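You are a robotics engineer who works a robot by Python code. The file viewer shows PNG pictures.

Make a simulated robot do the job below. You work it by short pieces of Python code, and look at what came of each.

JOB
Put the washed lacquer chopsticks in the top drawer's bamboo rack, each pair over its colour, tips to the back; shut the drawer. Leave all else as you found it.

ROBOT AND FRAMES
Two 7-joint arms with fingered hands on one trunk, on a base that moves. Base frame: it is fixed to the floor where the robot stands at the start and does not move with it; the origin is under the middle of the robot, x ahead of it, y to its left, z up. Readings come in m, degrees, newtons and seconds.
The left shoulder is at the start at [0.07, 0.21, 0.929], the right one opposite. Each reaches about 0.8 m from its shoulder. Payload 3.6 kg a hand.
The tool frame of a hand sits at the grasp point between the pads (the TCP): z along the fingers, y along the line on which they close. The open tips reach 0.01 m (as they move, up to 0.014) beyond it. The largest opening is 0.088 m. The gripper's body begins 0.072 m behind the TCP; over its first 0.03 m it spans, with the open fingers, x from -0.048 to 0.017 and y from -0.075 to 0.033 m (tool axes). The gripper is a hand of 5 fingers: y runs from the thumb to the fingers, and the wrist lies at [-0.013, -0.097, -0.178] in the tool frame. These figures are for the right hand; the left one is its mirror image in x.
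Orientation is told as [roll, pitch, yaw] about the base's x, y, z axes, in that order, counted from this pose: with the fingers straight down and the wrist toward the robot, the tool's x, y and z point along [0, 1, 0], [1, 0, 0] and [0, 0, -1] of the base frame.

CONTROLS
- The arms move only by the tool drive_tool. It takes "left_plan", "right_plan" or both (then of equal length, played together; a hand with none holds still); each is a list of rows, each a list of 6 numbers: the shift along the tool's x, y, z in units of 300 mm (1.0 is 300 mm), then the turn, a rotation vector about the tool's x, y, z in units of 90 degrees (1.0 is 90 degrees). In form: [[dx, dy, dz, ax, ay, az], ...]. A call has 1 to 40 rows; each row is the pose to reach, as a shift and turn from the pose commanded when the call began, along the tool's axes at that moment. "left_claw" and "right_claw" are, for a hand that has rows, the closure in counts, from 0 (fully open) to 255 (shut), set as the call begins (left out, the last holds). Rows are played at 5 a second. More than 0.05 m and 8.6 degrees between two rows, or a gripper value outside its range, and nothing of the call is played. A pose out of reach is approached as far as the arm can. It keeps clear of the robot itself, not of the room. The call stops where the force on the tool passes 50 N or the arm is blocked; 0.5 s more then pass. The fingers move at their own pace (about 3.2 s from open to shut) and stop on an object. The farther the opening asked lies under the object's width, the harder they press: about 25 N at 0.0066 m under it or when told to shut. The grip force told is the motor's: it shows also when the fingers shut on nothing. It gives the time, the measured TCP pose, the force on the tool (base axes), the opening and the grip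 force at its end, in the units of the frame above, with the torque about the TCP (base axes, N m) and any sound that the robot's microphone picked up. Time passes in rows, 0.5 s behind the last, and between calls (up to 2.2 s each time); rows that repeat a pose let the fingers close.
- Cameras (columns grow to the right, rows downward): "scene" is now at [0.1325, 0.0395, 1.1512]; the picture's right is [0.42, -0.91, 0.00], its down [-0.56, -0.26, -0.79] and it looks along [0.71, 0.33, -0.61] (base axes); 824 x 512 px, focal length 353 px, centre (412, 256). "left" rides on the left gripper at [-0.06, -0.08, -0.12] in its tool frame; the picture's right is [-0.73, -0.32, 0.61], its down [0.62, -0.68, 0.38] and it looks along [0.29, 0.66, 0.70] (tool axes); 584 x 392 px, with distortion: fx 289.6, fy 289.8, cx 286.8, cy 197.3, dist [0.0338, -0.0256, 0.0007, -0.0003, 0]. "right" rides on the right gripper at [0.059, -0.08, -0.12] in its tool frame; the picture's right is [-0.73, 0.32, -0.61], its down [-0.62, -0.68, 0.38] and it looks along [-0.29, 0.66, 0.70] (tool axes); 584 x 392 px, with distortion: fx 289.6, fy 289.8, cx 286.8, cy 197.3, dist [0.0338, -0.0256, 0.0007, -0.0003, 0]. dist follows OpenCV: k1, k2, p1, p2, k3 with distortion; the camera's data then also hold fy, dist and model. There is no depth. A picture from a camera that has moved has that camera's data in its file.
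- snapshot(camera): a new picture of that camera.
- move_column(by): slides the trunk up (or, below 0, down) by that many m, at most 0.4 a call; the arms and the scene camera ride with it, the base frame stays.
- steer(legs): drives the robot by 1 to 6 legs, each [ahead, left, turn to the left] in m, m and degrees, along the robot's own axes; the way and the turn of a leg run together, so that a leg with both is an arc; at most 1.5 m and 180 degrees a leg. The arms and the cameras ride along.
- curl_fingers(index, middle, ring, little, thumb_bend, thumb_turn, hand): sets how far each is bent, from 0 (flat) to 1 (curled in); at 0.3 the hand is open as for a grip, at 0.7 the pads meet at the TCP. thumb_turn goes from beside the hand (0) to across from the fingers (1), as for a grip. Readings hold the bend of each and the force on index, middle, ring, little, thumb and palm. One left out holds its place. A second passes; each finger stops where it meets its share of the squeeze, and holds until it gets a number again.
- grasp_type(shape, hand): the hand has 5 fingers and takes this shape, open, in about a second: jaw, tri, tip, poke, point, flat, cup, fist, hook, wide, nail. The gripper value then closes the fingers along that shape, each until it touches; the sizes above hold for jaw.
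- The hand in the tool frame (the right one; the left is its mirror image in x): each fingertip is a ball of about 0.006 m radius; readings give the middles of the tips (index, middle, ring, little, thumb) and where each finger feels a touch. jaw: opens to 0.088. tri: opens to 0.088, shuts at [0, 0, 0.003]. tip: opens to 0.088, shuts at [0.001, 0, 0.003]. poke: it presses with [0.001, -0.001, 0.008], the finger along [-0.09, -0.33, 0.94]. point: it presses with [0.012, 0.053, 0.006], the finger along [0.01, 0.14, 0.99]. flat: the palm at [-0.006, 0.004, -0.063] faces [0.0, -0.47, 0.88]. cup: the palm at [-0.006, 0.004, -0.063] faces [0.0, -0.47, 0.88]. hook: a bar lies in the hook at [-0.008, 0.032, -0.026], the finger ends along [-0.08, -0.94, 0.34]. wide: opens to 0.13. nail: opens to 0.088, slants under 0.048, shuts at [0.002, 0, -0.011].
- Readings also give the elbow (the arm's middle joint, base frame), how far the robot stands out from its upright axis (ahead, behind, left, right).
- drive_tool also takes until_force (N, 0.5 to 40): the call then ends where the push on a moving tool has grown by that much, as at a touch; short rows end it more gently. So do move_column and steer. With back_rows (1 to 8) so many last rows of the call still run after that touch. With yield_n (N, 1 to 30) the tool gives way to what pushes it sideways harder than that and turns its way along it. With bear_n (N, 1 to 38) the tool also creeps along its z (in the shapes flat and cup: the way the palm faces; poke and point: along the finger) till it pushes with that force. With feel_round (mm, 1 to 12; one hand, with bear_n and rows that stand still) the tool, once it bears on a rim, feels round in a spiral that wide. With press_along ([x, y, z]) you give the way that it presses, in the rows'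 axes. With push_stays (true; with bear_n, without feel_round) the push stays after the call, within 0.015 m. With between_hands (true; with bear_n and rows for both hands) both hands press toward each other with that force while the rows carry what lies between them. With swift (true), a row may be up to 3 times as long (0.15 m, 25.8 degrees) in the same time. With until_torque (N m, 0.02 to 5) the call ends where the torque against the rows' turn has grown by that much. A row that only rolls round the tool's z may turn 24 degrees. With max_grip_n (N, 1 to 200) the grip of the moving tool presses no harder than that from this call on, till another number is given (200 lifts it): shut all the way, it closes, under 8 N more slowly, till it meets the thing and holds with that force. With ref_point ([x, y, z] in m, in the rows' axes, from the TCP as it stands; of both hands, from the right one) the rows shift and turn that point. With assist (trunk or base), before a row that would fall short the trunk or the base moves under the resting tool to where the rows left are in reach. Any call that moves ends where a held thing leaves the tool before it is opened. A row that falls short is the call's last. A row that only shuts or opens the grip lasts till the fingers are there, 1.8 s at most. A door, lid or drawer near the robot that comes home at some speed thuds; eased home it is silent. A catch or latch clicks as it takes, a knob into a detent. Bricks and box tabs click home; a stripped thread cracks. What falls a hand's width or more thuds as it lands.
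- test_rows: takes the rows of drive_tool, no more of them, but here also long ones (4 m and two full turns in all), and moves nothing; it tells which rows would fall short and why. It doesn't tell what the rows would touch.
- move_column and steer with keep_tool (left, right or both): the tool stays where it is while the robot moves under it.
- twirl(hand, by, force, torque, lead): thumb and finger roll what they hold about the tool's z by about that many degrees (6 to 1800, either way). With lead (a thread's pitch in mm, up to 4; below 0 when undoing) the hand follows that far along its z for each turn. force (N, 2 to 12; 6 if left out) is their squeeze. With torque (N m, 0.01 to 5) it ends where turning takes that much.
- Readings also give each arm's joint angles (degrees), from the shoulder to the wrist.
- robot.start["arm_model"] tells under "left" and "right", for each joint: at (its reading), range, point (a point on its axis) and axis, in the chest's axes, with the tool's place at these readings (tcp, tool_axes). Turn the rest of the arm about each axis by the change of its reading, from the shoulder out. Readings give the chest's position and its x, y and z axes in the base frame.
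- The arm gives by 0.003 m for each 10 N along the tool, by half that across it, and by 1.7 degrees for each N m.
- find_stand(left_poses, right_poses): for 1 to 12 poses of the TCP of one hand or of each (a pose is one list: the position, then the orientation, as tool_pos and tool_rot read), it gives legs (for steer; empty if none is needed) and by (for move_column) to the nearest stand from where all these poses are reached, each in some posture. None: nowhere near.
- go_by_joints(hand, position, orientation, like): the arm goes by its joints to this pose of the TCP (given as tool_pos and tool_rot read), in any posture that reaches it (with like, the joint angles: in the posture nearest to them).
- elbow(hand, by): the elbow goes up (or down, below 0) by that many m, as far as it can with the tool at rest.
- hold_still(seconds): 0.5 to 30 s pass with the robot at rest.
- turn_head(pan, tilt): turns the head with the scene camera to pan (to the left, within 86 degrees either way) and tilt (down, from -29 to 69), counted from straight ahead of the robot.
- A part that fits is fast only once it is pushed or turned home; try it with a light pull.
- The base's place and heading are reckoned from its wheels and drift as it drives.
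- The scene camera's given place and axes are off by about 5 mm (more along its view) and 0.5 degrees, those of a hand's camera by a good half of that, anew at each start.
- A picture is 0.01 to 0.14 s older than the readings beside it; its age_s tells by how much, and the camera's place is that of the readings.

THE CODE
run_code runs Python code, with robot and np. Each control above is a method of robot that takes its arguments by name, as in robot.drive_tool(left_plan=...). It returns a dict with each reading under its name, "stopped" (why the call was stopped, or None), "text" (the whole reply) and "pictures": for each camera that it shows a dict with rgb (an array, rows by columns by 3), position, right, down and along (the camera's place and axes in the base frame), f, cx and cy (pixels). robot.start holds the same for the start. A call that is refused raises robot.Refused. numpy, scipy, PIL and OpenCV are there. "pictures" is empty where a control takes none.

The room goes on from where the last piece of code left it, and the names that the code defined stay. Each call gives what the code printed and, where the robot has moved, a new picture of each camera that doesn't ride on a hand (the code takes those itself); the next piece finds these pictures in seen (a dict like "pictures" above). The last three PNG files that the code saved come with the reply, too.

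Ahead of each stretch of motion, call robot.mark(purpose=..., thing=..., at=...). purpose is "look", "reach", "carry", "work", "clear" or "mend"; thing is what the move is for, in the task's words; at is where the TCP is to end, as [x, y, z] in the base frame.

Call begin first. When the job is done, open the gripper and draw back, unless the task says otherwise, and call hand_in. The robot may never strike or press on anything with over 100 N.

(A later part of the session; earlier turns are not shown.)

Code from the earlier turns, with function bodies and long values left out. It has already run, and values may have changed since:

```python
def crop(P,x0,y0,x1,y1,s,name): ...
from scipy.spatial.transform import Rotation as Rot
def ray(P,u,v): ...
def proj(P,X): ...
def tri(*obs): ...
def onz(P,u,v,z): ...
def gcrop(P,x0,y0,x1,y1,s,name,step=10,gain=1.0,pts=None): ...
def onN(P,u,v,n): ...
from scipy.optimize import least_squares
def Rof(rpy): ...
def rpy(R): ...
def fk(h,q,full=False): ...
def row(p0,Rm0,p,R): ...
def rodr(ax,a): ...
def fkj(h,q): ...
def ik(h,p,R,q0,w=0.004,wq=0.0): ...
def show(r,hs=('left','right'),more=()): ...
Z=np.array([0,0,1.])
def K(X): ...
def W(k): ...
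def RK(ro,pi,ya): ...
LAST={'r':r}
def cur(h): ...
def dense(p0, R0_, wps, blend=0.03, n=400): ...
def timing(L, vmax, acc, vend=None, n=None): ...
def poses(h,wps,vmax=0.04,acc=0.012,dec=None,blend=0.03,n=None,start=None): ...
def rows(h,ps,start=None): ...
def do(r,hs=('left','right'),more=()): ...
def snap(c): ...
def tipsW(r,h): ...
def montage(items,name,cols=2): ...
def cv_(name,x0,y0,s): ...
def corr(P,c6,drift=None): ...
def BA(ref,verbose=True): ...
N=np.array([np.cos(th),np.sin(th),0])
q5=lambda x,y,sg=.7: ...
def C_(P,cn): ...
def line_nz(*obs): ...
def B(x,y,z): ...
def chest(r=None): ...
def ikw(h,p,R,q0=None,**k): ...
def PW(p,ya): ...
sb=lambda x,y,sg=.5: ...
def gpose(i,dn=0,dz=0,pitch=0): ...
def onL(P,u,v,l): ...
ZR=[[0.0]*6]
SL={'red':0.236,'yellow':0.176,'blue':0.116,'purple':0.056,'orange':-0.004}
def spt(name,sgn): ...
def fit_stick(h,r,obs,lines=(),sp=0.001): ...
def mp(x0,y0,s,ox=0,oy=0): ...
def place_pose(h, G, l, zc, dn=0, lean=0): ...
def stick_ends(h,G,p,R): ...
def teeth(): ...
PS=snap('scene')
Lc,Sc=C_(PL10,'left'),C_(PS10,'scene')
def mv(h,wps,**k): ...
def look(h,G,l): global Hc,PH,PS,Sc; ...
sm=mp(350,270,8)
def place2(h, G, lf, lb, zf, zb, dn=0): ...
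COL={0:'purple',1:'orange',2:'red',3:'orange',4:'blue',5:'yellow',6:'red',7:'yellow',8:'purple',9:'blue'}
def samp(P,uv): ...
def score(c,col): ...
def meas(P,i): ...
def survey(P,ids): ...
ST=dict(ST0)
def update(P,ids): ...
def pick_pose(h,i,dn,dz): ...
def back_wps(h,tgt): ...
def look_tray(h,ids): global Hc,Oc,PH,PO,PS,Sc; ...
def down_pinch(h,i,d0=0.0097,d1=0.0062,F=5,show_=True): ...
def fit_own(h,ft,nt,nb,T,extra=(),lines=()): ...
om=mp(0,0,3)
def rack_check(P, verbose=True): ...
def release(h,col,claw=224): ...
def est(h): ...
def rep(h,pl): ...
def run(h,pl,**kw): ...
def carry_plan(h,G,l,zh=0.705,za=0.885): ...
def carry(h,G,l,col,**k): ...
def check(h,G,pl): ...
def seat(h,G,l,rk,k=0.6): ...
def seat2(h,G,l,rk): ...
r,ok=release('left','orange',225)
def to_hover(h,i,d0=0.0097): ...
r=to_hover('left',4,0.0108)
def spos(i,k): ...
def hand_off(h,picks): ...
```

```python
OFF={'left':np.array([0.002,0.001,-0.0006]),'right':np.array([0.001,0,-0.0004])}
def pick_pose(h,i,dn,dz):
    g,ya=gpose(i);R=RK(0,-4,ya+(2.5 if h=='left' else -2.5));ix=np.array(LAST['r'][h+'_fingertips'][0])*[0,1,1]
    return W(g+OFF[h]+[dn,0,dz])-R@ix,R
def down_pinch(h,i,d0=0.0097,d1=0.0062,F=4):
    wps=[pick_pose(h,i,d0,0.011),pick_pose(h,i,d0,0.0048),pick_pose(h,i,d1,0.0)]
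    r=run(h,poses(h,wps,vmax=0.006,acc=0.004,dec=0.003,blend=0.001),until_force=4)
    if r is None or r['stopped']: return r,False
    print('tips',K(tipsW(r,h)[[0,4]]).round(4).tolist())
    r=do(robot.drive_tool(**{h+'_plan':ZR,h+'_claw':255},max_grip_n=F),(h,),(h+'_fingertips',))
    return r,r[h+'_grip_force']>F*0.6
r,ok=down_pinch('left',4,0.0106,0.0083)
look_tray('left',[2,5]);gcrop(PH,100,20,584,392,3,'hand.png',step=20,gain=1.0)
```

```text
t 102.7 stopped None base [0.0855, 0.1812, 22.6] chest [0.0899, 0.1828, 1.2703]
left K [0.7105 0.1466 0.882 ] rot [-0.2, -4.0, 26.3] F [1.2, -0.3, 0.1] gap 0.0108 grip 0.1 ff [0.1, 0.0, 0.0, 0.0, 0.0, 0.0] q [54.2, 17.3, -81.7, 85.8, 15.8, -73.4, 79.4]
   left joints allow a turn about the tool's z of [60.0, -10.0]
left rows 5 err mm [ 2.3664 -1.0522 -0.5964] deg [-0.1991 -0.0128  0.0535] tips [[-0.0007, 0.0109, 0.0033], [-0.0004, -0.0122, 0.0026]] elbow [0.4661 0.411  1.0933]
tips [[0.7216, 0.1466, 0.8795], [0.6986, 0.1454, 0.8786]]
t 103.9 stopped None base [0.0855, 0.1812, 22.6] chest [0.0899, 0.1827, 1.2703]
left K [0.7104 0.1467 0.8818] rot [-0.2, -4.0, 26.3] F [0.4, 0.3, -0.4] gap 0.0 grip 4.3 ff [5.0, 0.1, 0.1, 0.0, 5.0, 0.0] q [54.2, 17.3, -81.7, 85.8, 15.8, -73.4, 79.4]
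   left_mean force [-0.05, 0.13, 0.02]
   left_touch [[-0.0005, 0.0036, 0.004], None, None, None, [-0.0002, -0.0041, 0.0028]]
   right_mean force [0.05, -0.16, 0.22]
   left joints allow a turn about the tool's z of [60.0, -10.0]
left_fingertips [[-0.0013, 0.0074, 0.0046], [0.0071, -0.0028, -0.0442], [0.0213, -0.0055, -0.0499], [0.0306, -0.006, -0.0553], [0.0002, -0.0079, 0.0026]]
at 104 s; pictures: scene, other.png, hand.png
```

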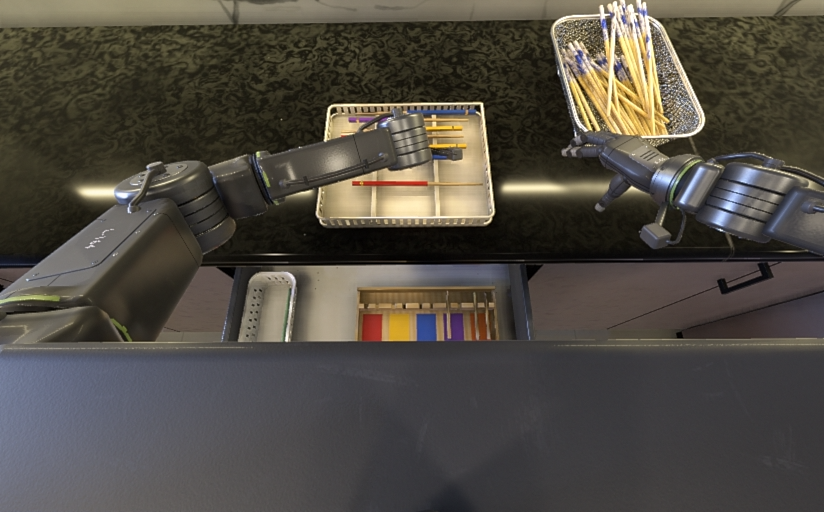

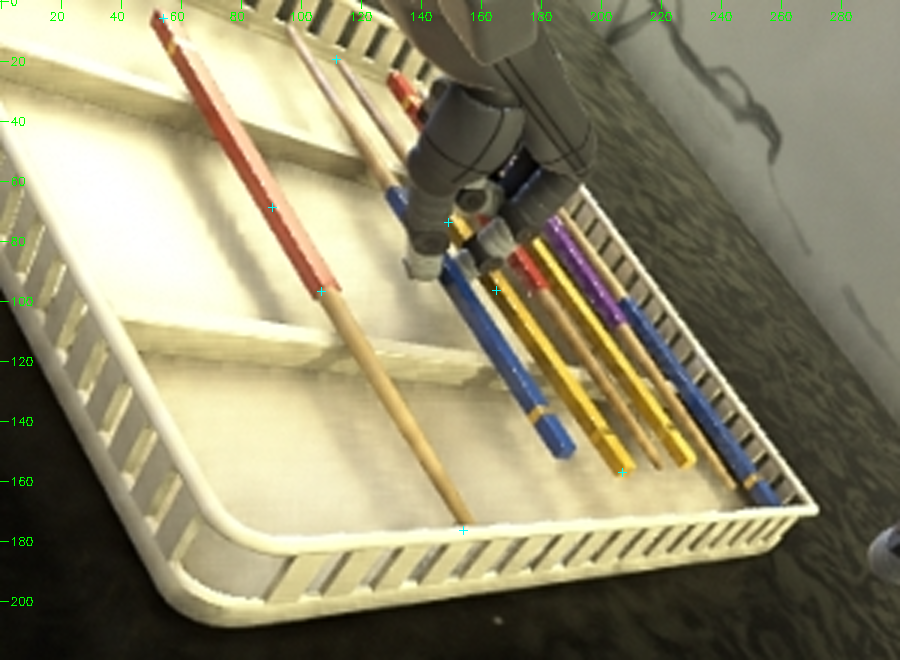

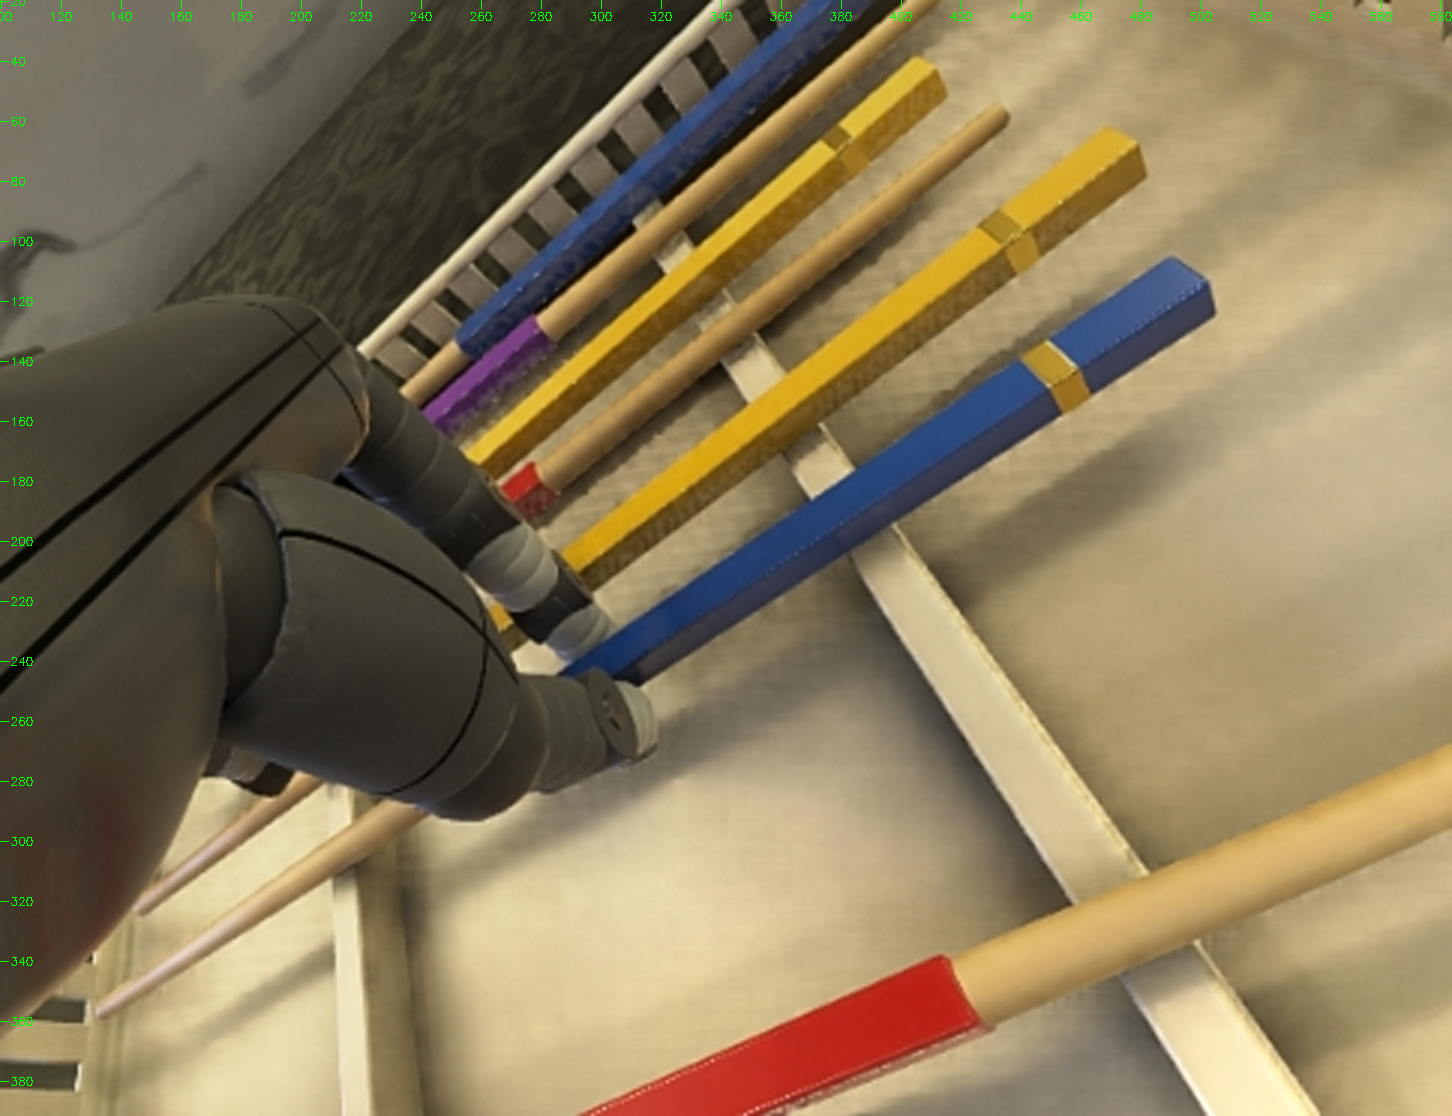

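```python
G=fit_own('left',(1170,254),(1211,281),(1218,314),(99,1014),[(Oc,'E',*om(566,451),1)])
def relax(G,deg):
    Rz=Rot.from_rotvec([0,0,np.radians(deg)]).as_matrix();return Rz@G[0],Rz@G[1]
lt=SL['blue']-0.012
r=carry('left',relax(G,-1.5),lt,'blue')
if r: rk=rack_check(Hc)
```

```text
E [-100.8427   -8.1088    2.3928] T [147.2505  10.6195   1.7481] rot [3.4131 0.2772 4.3113] res [ 0.1 -0.6 -0.2  0.  -0.2  0.7  0.4 -0.  -0.2  1.3  0.4  1.4  0.3]
ends (array([0.709 , 0.0456, 0.8792]), array([0.7117, 0.2944, 0.8803]))
t 109.8 stopped None base [0.0855, 0.1812, 22.6] chest [0.0868, 0.1829, 1.269]
left K [0.341  0.1041 0.7073] rot [-0.1, -3.1, -64.7] F [-0.2, 0.7, -0.1] gap 0.0 grip 3.9 ff [5.4, 0.0, 0.0, 0.1, 5.4, 0.0] q [37.7, 25.8, -115.0, 99.0, 5.6, -25.4, 30.6]
   left_touch [[-0.0009, 0.0038, 0.0041], None, None, None, [-0.0013, -0.0034, 0.0035]]
   left joints allow a turn about the tool's z of [30.0, -120.0]
left rows 27 err mm [-1.5628  1.0159  0.1436] deg [ 0.319  -0.2011 -0.1097] tips [[-0.0018, 0.0075, 0.0047], [0.0002, -0.0079, 0.0026]] elbow [0.3828 0.4583 1.0349]
ends [[0.23984626749681798, 0.1047225654730912, 0.7047911836539962], [0.4886442791030734, 0.10424374749453796, 0.705663051830352]]
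rack seen off by n, l front, l back, bias (mm) [ 0.5719 -0.8992 -0.509   0.2536] 65 55.0
at 110 s; pictures: scene, hand.png, a.png
```

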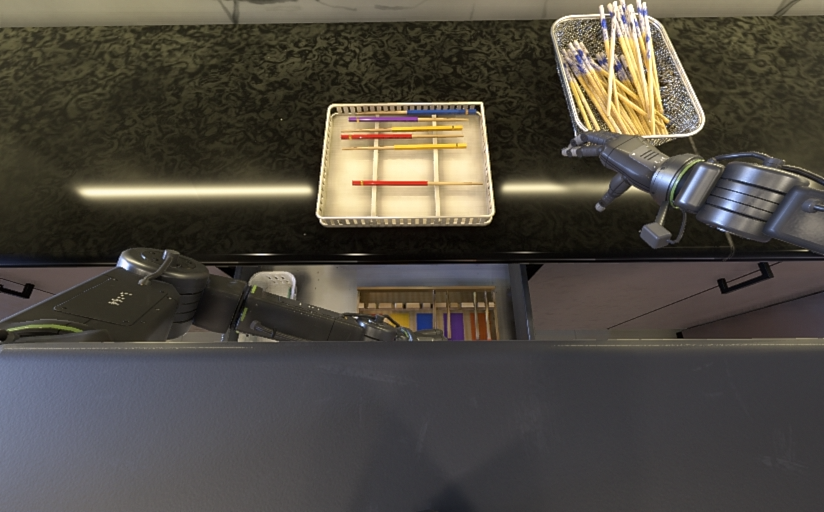

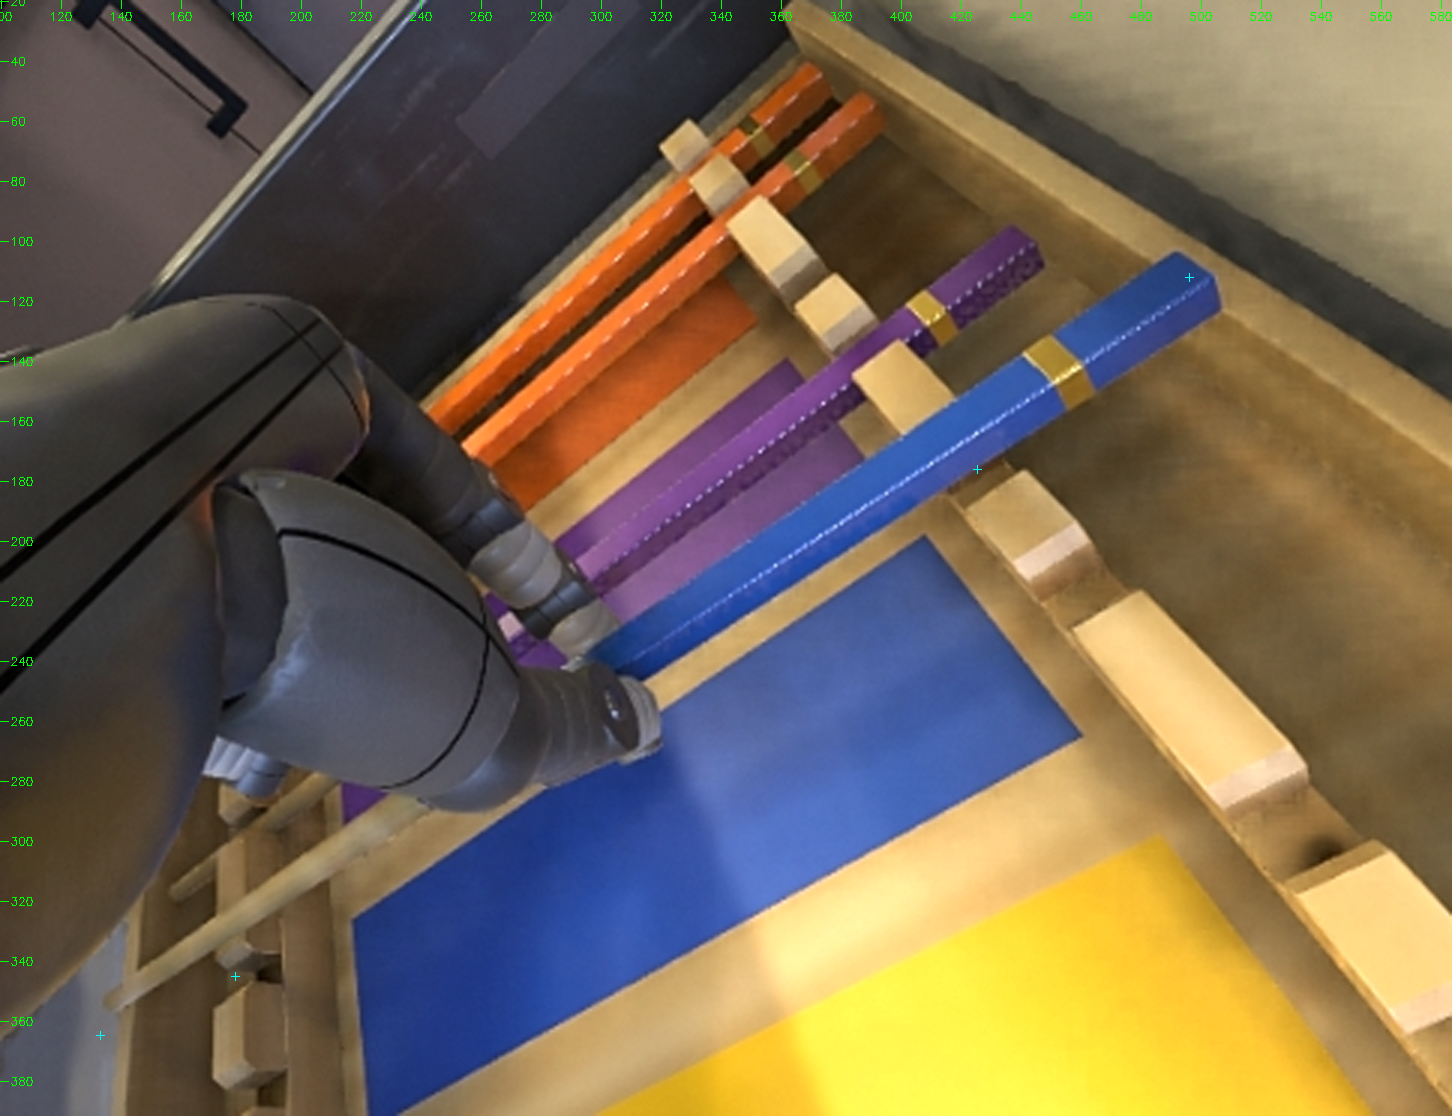

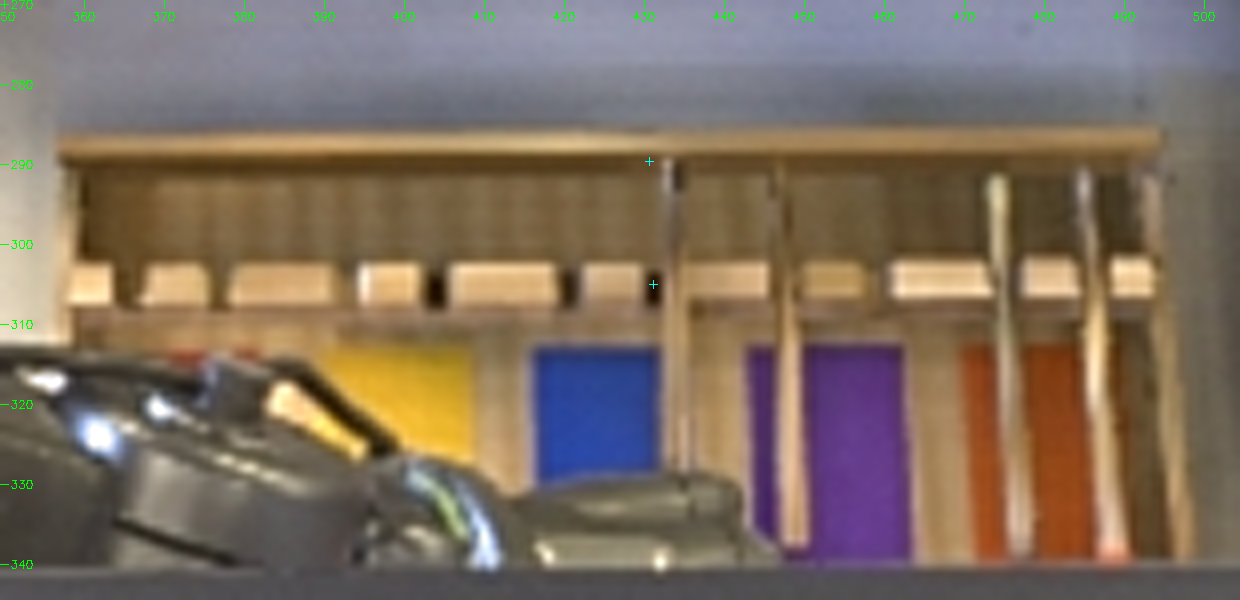

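```python
G=fit_own('left',(1177,250),(1216,276),(1223,310),(108,1003),lines=[(Sc,*sm(672,175),.001),(Sc,*sm(677,400),.0007)])
if abs(Rot.from_matrix(G[1]).as_rotvec(degrees=True)[0])<8:
    r=seat('left',G,lt,rk);look('left',G,lt)
```

```text
E [-101.9146   -6.026     3.462 ] T [146.1354  13.261    2.6443] rot [4.072  0.3465 4.4375] res [-0.3 -0.5  0.1  0.2  0.3  0.5  0.1 -0.1 -0.5  1.5 -2.   0.7  0.4]
ends (array([0.2389, 0.1052, 0.7037]), array([0.4876, 0.0976, 0.7051]))
t 111.5 stopped None base [0.0855, 0.1812, 22.6] chest [0.0869, 0.1827, 1.269]
left K [0.3435 0.1052 0.6903] rot [-0.2, -4.1, -62.9] F [0.5, 0.3, 0.8] gap 0.0 grip 3.9 ff [5.8, 0.0, 0.0, 0.1, 4.9, 0.0] q [34.0, 25.9, -112.4, 94.6, 2.6, -22.0, 31.4]
   left_touch [[-0.0013, 0.0056, 0.004], None, None, None, [-0.0009, -0.003, 0.0027]]
   left joints allow a turn about the tool's z of [40.0, -130.0]
left rows 7 err mm [-0.4284  0.1253 -0.0623] deg [-0.0219  0.0055 -0.0648] tips [[-0.0018, 0.0075, 0.0047], [-0.001, -0.0063, 0.0026]] elbow [0.3698 0.4594 1.0253]
ends [[0.24142834057150503, 0.10294657877385864, 0.6867708917707049], [0.490224622945696, 0.10322667322089316, 0.6881018402605618]]
at 111 s; pictures: scene, hand.png, a.png
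```

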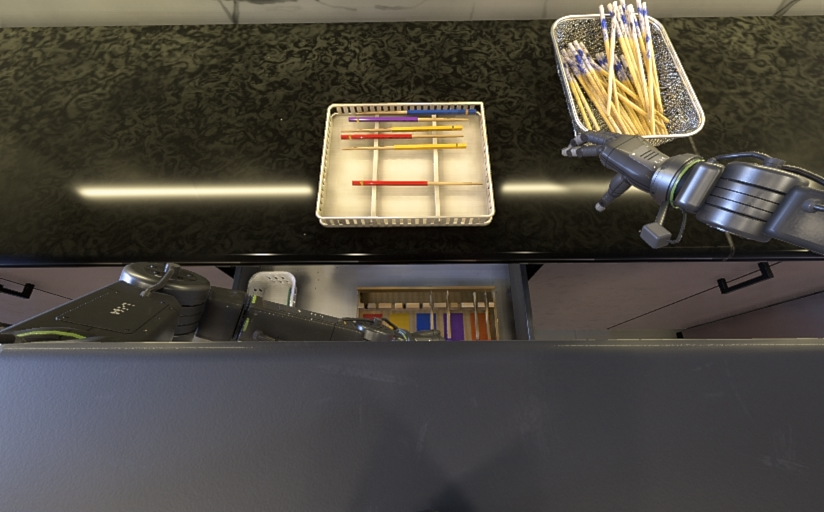

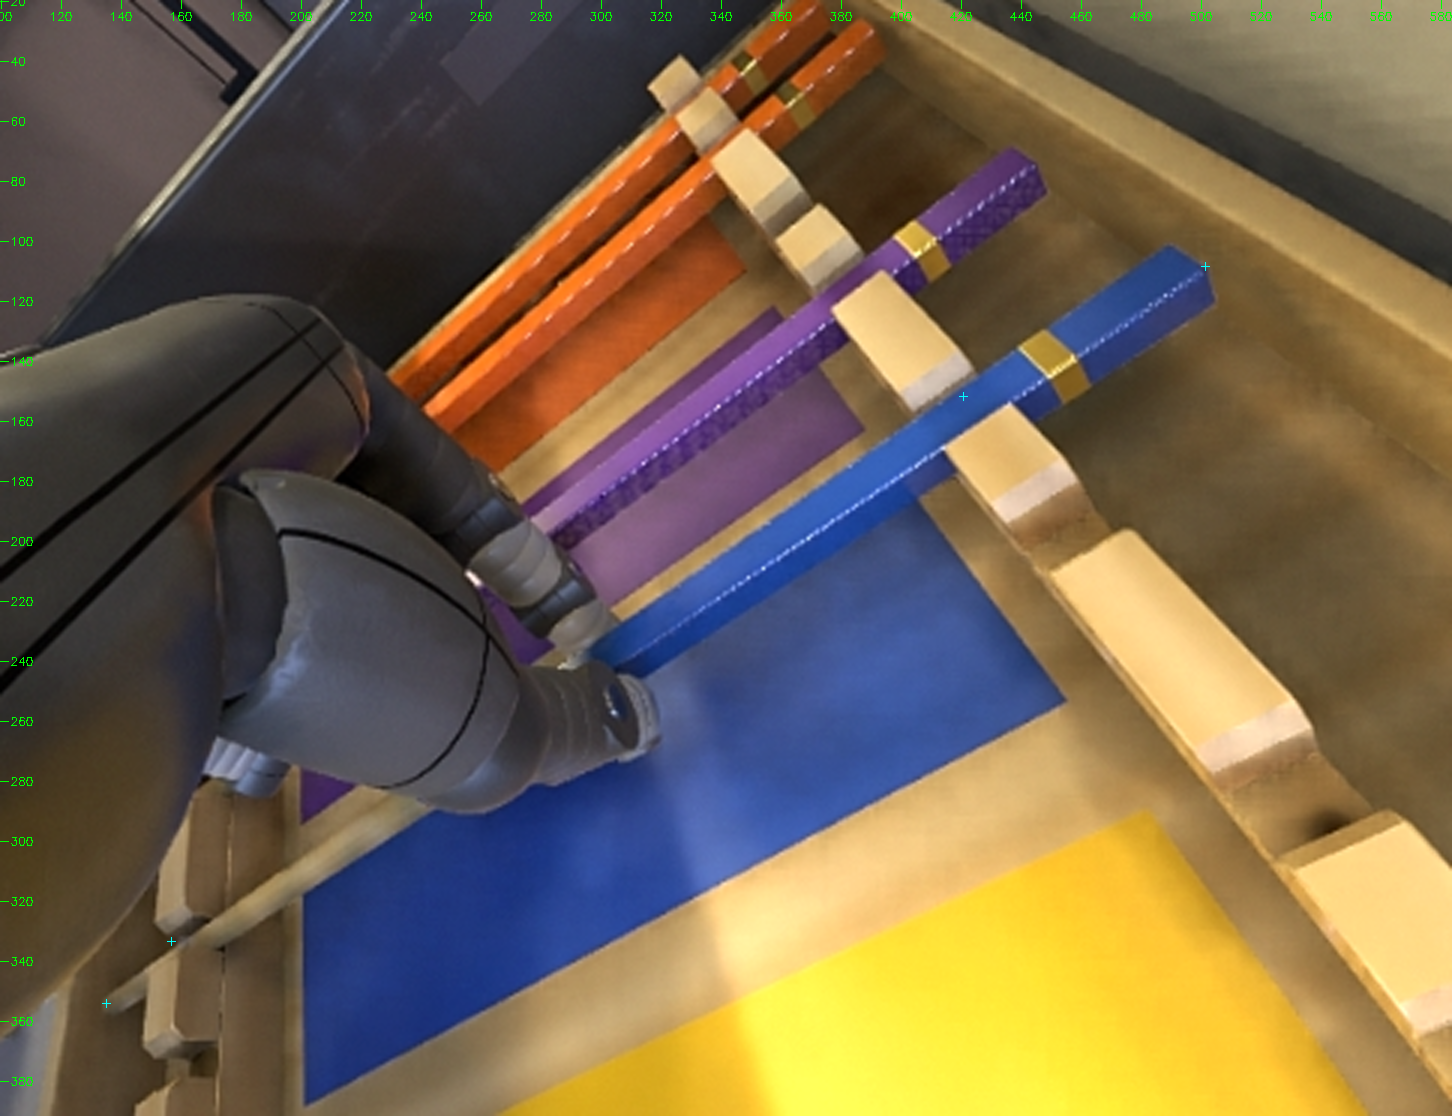

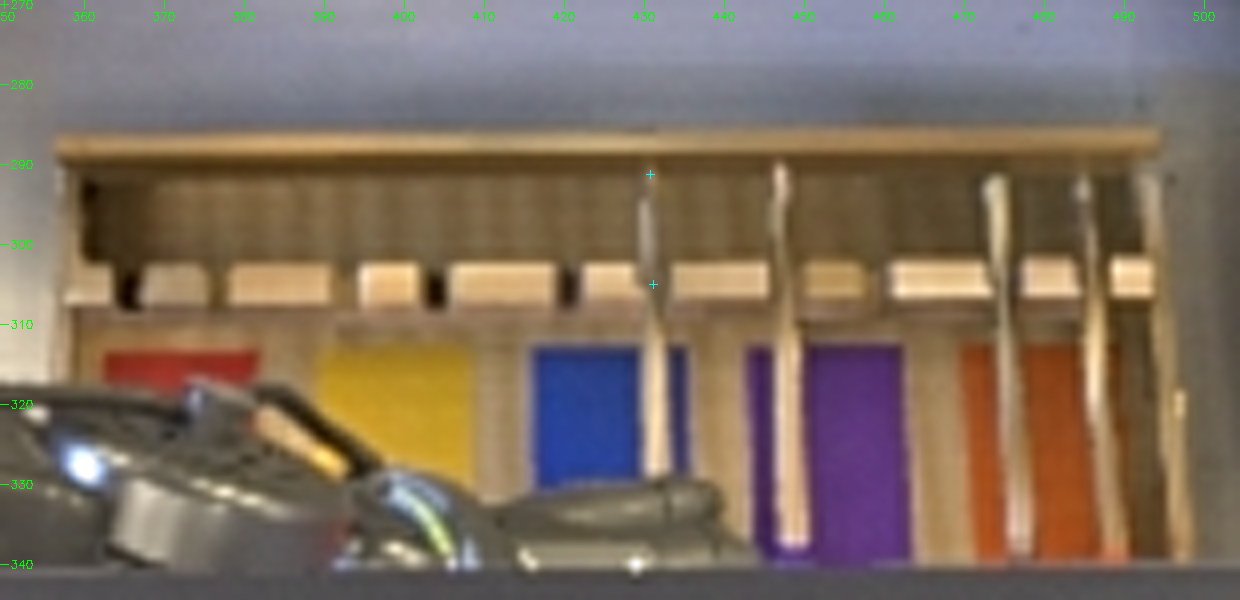

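```python
update(Sc,[2,5,6])
r,ok=release('left','blue',224)
if ok:
    r=to_hover('left',5,0.0112);look_tray('left',[2,5,6])
    gcrop(PS,350,270,505,345,6,'a.png',gain=1.5)
```

```text
2 red [0.646  0.1555 0.8807] yaw -1.5 moved 0.0 -1.3
5 yellow [0.7322 0.1384 0.8807] yaw 0.7 moved 0.8 2.4
6 red [0.7588 0.185  0.8807] yaw 0.5 moved -0.2 0.6
t 113.2 stopped None base [0.0855, 0.1812, 22.6] chest [0.0868, 0.1829, 1.269]
left K [0.3437 0.1053 0.6902] rot [-0.2, -4.1, -62.9] F [-0.2, -0.4, -0.1] gap 0.0108 grip 0.1 ff [0.0, 0.0, 0.1, 0.0, 0.0, 0.0] q [34.0, 25.9, -112.4, 94.6, 2.6, -22.0, 31.4]
   left_mean force [0.19, -0.2, 0.18]
   right_mean force [0.14, 0.12, -0.09]
   left joints allow a turn about the tool's z of [40.0, -130.0]
tips [[0.0001, 0.0121, 0.0036], [0.0002, -0.0118, 0.0026]]
t 118.5 stopped None base [0.0855, 0.1812, 22.6] chest [0.0888, 0.1835, 1.2696]
left K [0.7344 0.1408 0.9027] rot [-0.2, -3.8, 25.8] F [-0.1, 0.0, 0.8] gap 0.0098 grip 0.0 ff [0.1, 0.0, 0.1, 0.0, 0.0, 0.1] q [51.2, 13.6, -71.1, 81.9, 13.8, -74.6, 69.4]
   left joints allow a turn about the tool's z of [120.0, -10.0]
left rows 22 err mm [ 1.2971  2.0789 -2.1119] deg [-0.2104  0.1885 -0.0351] tips [[-0.0009, 0.011, 0.0027], [0.0002, -0.0118, 0.0026]] elbow [0.4609 0.3917 1.0857]
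at 118 s; pictures: scene, hand.png, other.png, a.png
```

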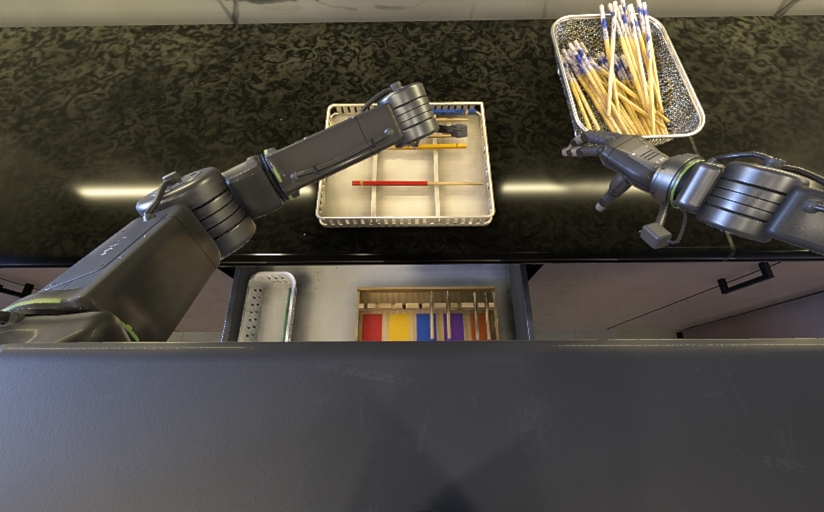

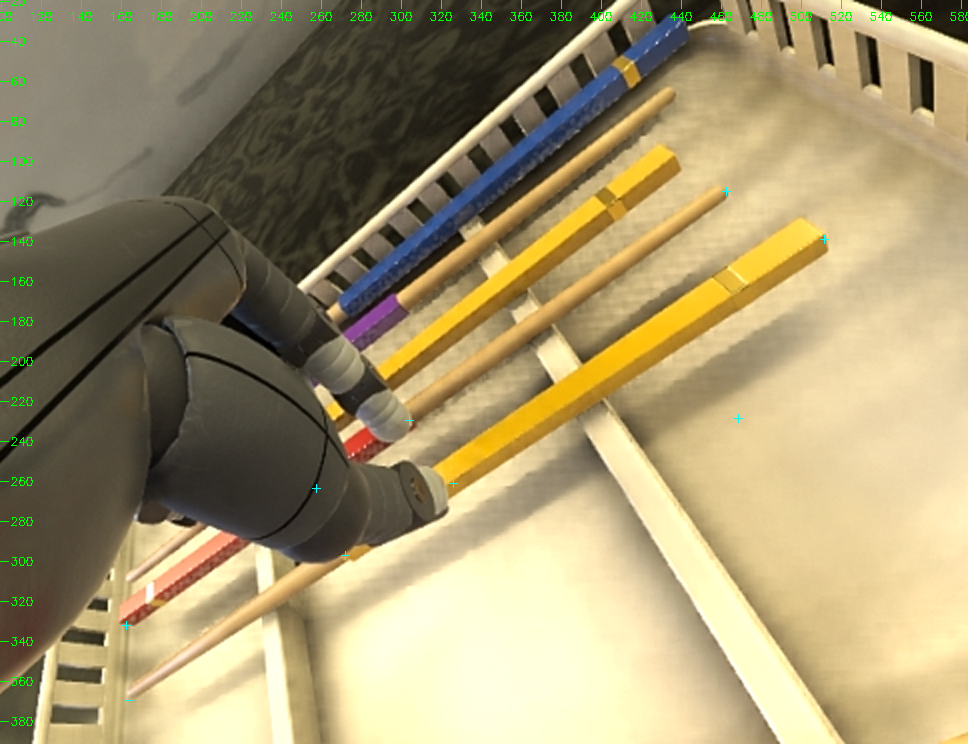

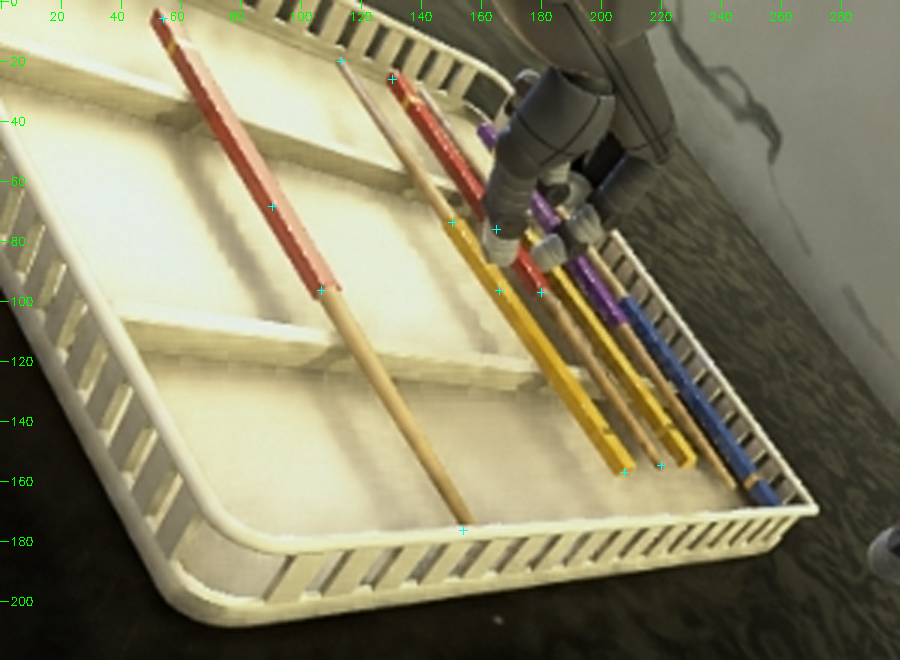

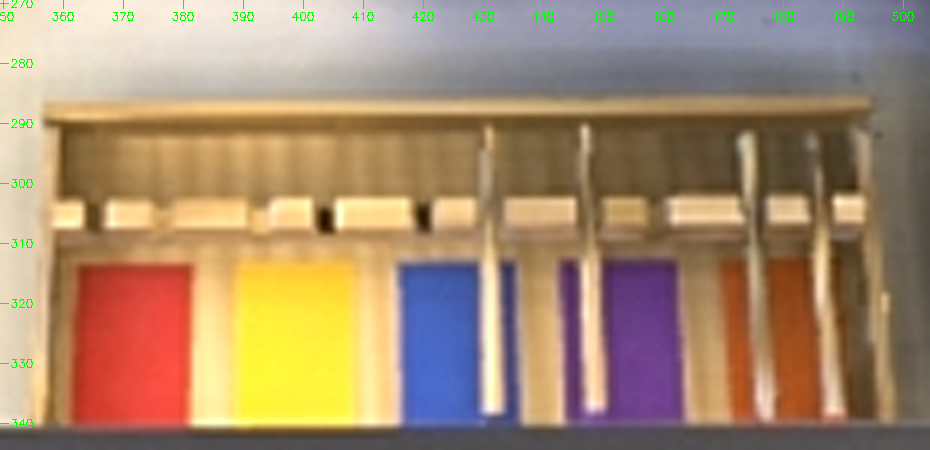

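```python
d=hand_off('left',[(5,'E',816,233),(5,'T',128,695),(6,'T',724,188),(6,'E',122,616),(7,'E',672,155),(8,'T',672,91),(8,'M',401,303)])
OFF['left']=0.6*d+0.4*np.array([0.0015,0.0005,0])
r,ok=down_pinch('left',5,0.0114,0.011)
look_tray('left',[6,7]);gcrop(PH,100,20,584,392,3,'hand.png',step=20,gain=1.0)
```

```text
tray seen off by [1.9465 0.0466 0.6623] [ 0.5 -0.1 -0.1 -0.4 -1.5 -0.8  1.7  2.3  0.2  0.5 -0.3 -1.1 -0.   0.4  0.6  0.   0.2]
t 119.9 stopped None base [0.0855, 0.1812, 22.6] chest [0.0888, 0.1835, 1.2695]
left K [0.7331 0.136  0.8838] rot [-0.2, -3.8, 25.8] F [-0.5, -0.1, -0.2] gap 0.0098 grip 0.0 ff [0.0, 0.0, 0.1, 0.0, 0.0, 0.0] q [49.9, 12.3, -71.9, 78.7, 12.2, -72.0, 70.3]
   left joints allow a turn about the tool's z of [110.0, -70.0]
left rows 5 err mm [-0.7581 -1.9686  0.8118] deg [-0.2104  0.1885 -0.0351] tips [[-0.0009, 0.011, 0.0027], [0.0002, -0.0118, 0.0026]] elbow [0.4591 0.384  1.0786]
tips [[0.7443, 0.1357, 0.8818], [0.7215, 0.1356, 0.8804]]
t 121.2 stopped None base [0.0855, 0.1812, 22.6] chest [0.0887, 0.1834, 1.2695]
left K [0.7331 0.1361 0.884 ] rot [-0.2, -3.8, 25.8] F [-0.6, 0.7, 0.3] gap 0.0 grip 4.2 ff [4.8, 0.0, 0.0, 0.0, 5.1, 0.1] q [49.9, 12.3, -71.9, 78.7, 12.2, -72.0, 70.3]
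   left_mean force [0.04, 0.12, 0.3]
   left_touch [[-0.0004, 0.0032, 0.004], None, None, None, [-0.0001, -0.0031, 0.0037]]
   right_mean force [-0.03, -0.14, -0.02]
   left joints allow a turn about the tool's z of [110.0, -70.0]
left_fingertips [[-0.0007, 0.0072, 0.0037], [0.0071, -0.0031, -0.0445], [0.0215, -0.0062, -0.0506], [0.0296, -0.0073, -0.056], [-0.0001, -0.0078, 0.0024]]
at 121 s; pictures: scene, other.png, hand.png
```

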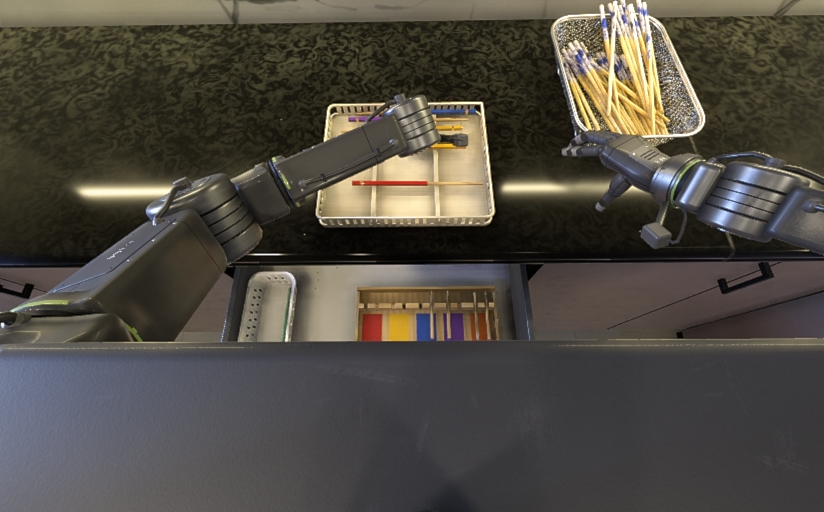

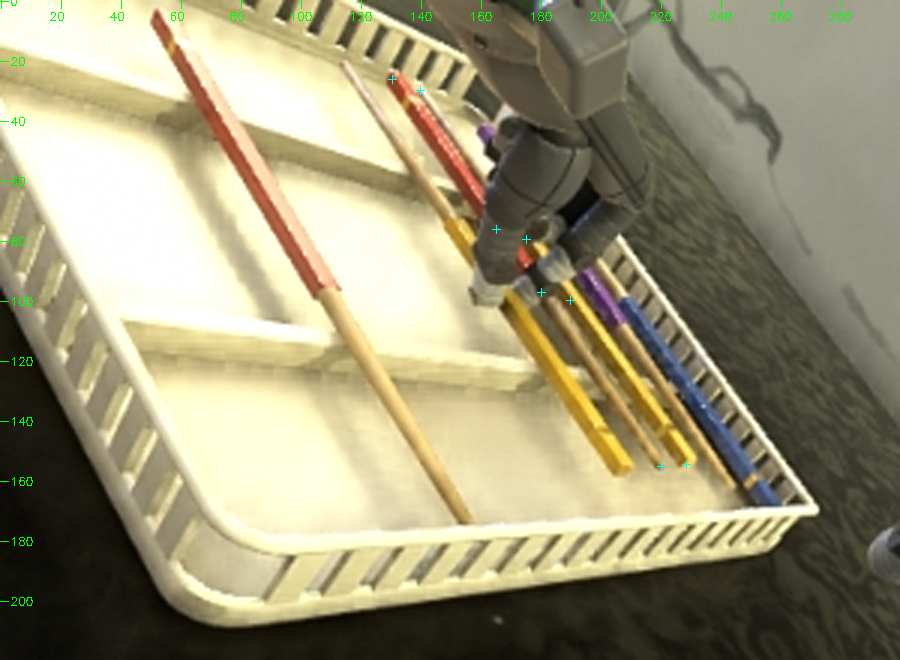

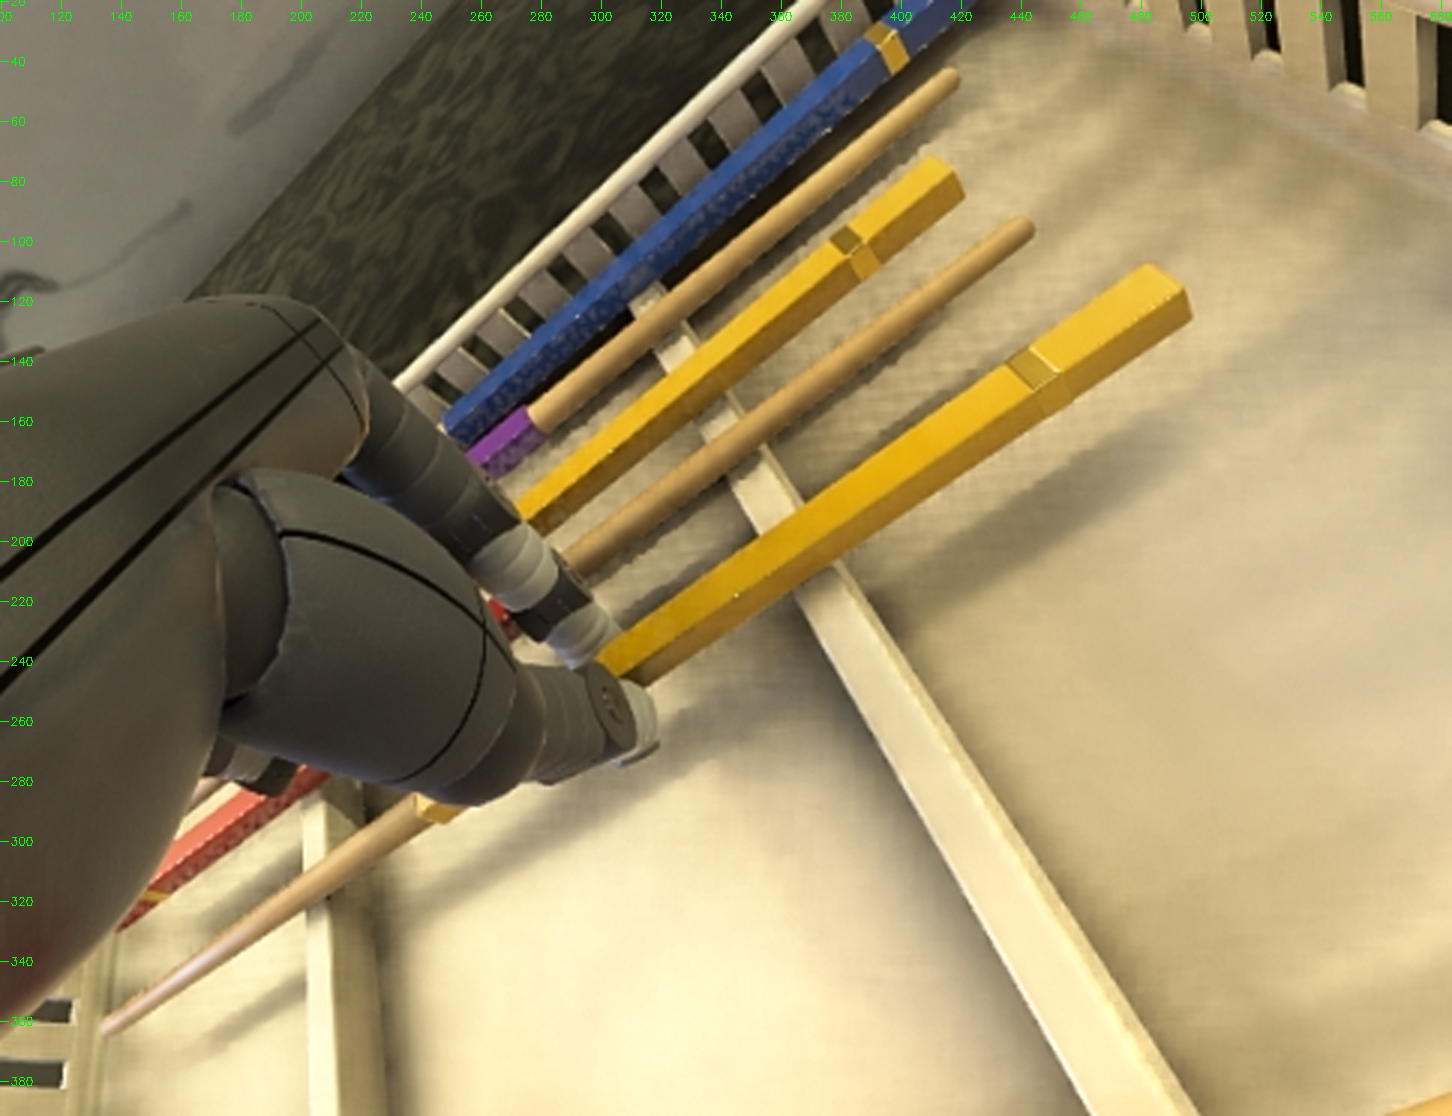

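```python
G=fit_own('left',(1149,262),(1188,287),(1195,319),(104,1030),[(Oc,'E',*om(624,470),1)])
lt=SL['yellow']-0.012
r=carry('left',relax(G,-0.5),lt,'yellow')
if r: rk=rack_check(Hc)
```

```text
E [-98.2096  -5.4833   3.4498] T [150.1414   9.3201   5.4678] rot [ 2.0827 -0.4029  3.4192] res [-0.5 -1.4  0.1  0.3  0.5  0.7 -0.3  0.1 -1.  -0.5 -0.7 -1.2  0.2]
ends (array([0.7333, 0.0378, 0.8805]), array([0.7344, 0.2866, 0.8786]))
t 127.1 stopped None base [0.0855, 0.1812, 22.6] chest [0.0877, 0.1829, 1.2701]
left K [0.3415 0.1651 0.7095] rot [0.3, -2.0, -64.5] F [0.6, -0.5, 0.1] gap 0.0 grip 3.9 ff [4.5, 0.1, 0.0, 0.0, 4.4, 0.1] q [31.2, 38.1, -106.5, 104.2, 14.1, -23.4, 12.1]
   left_touch [[-0.0012, 0.004, 0.0044], None, None, None, [-0.0003, -0.0044, 0.0043]]
   left joints allow a turn about the tool's z of [30.0, -120.0]
left rows 27 err mm [1.7198 1.0337 0.2686] deg [ 0.0873  0.0635 -0.0151] tips [[-0.0009, 0.0071, 0.0042], [-0.0001, -0.0078, 0.0024]] elbow [0.3445 0.515  1.0439]
ends [[0.24311505726889632, 0.16456600302032354, 0.7053767720074721], [0.491914896009228, 0.16450052734546772, 0.7051011713526624]]
rack seen off by n, l front, l back, bias (mm) [ 0.6476 -0.1599 -0.0322  0.2395] 57 38.0
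at 127 s; pictures: scene, hand.png, a.png
```

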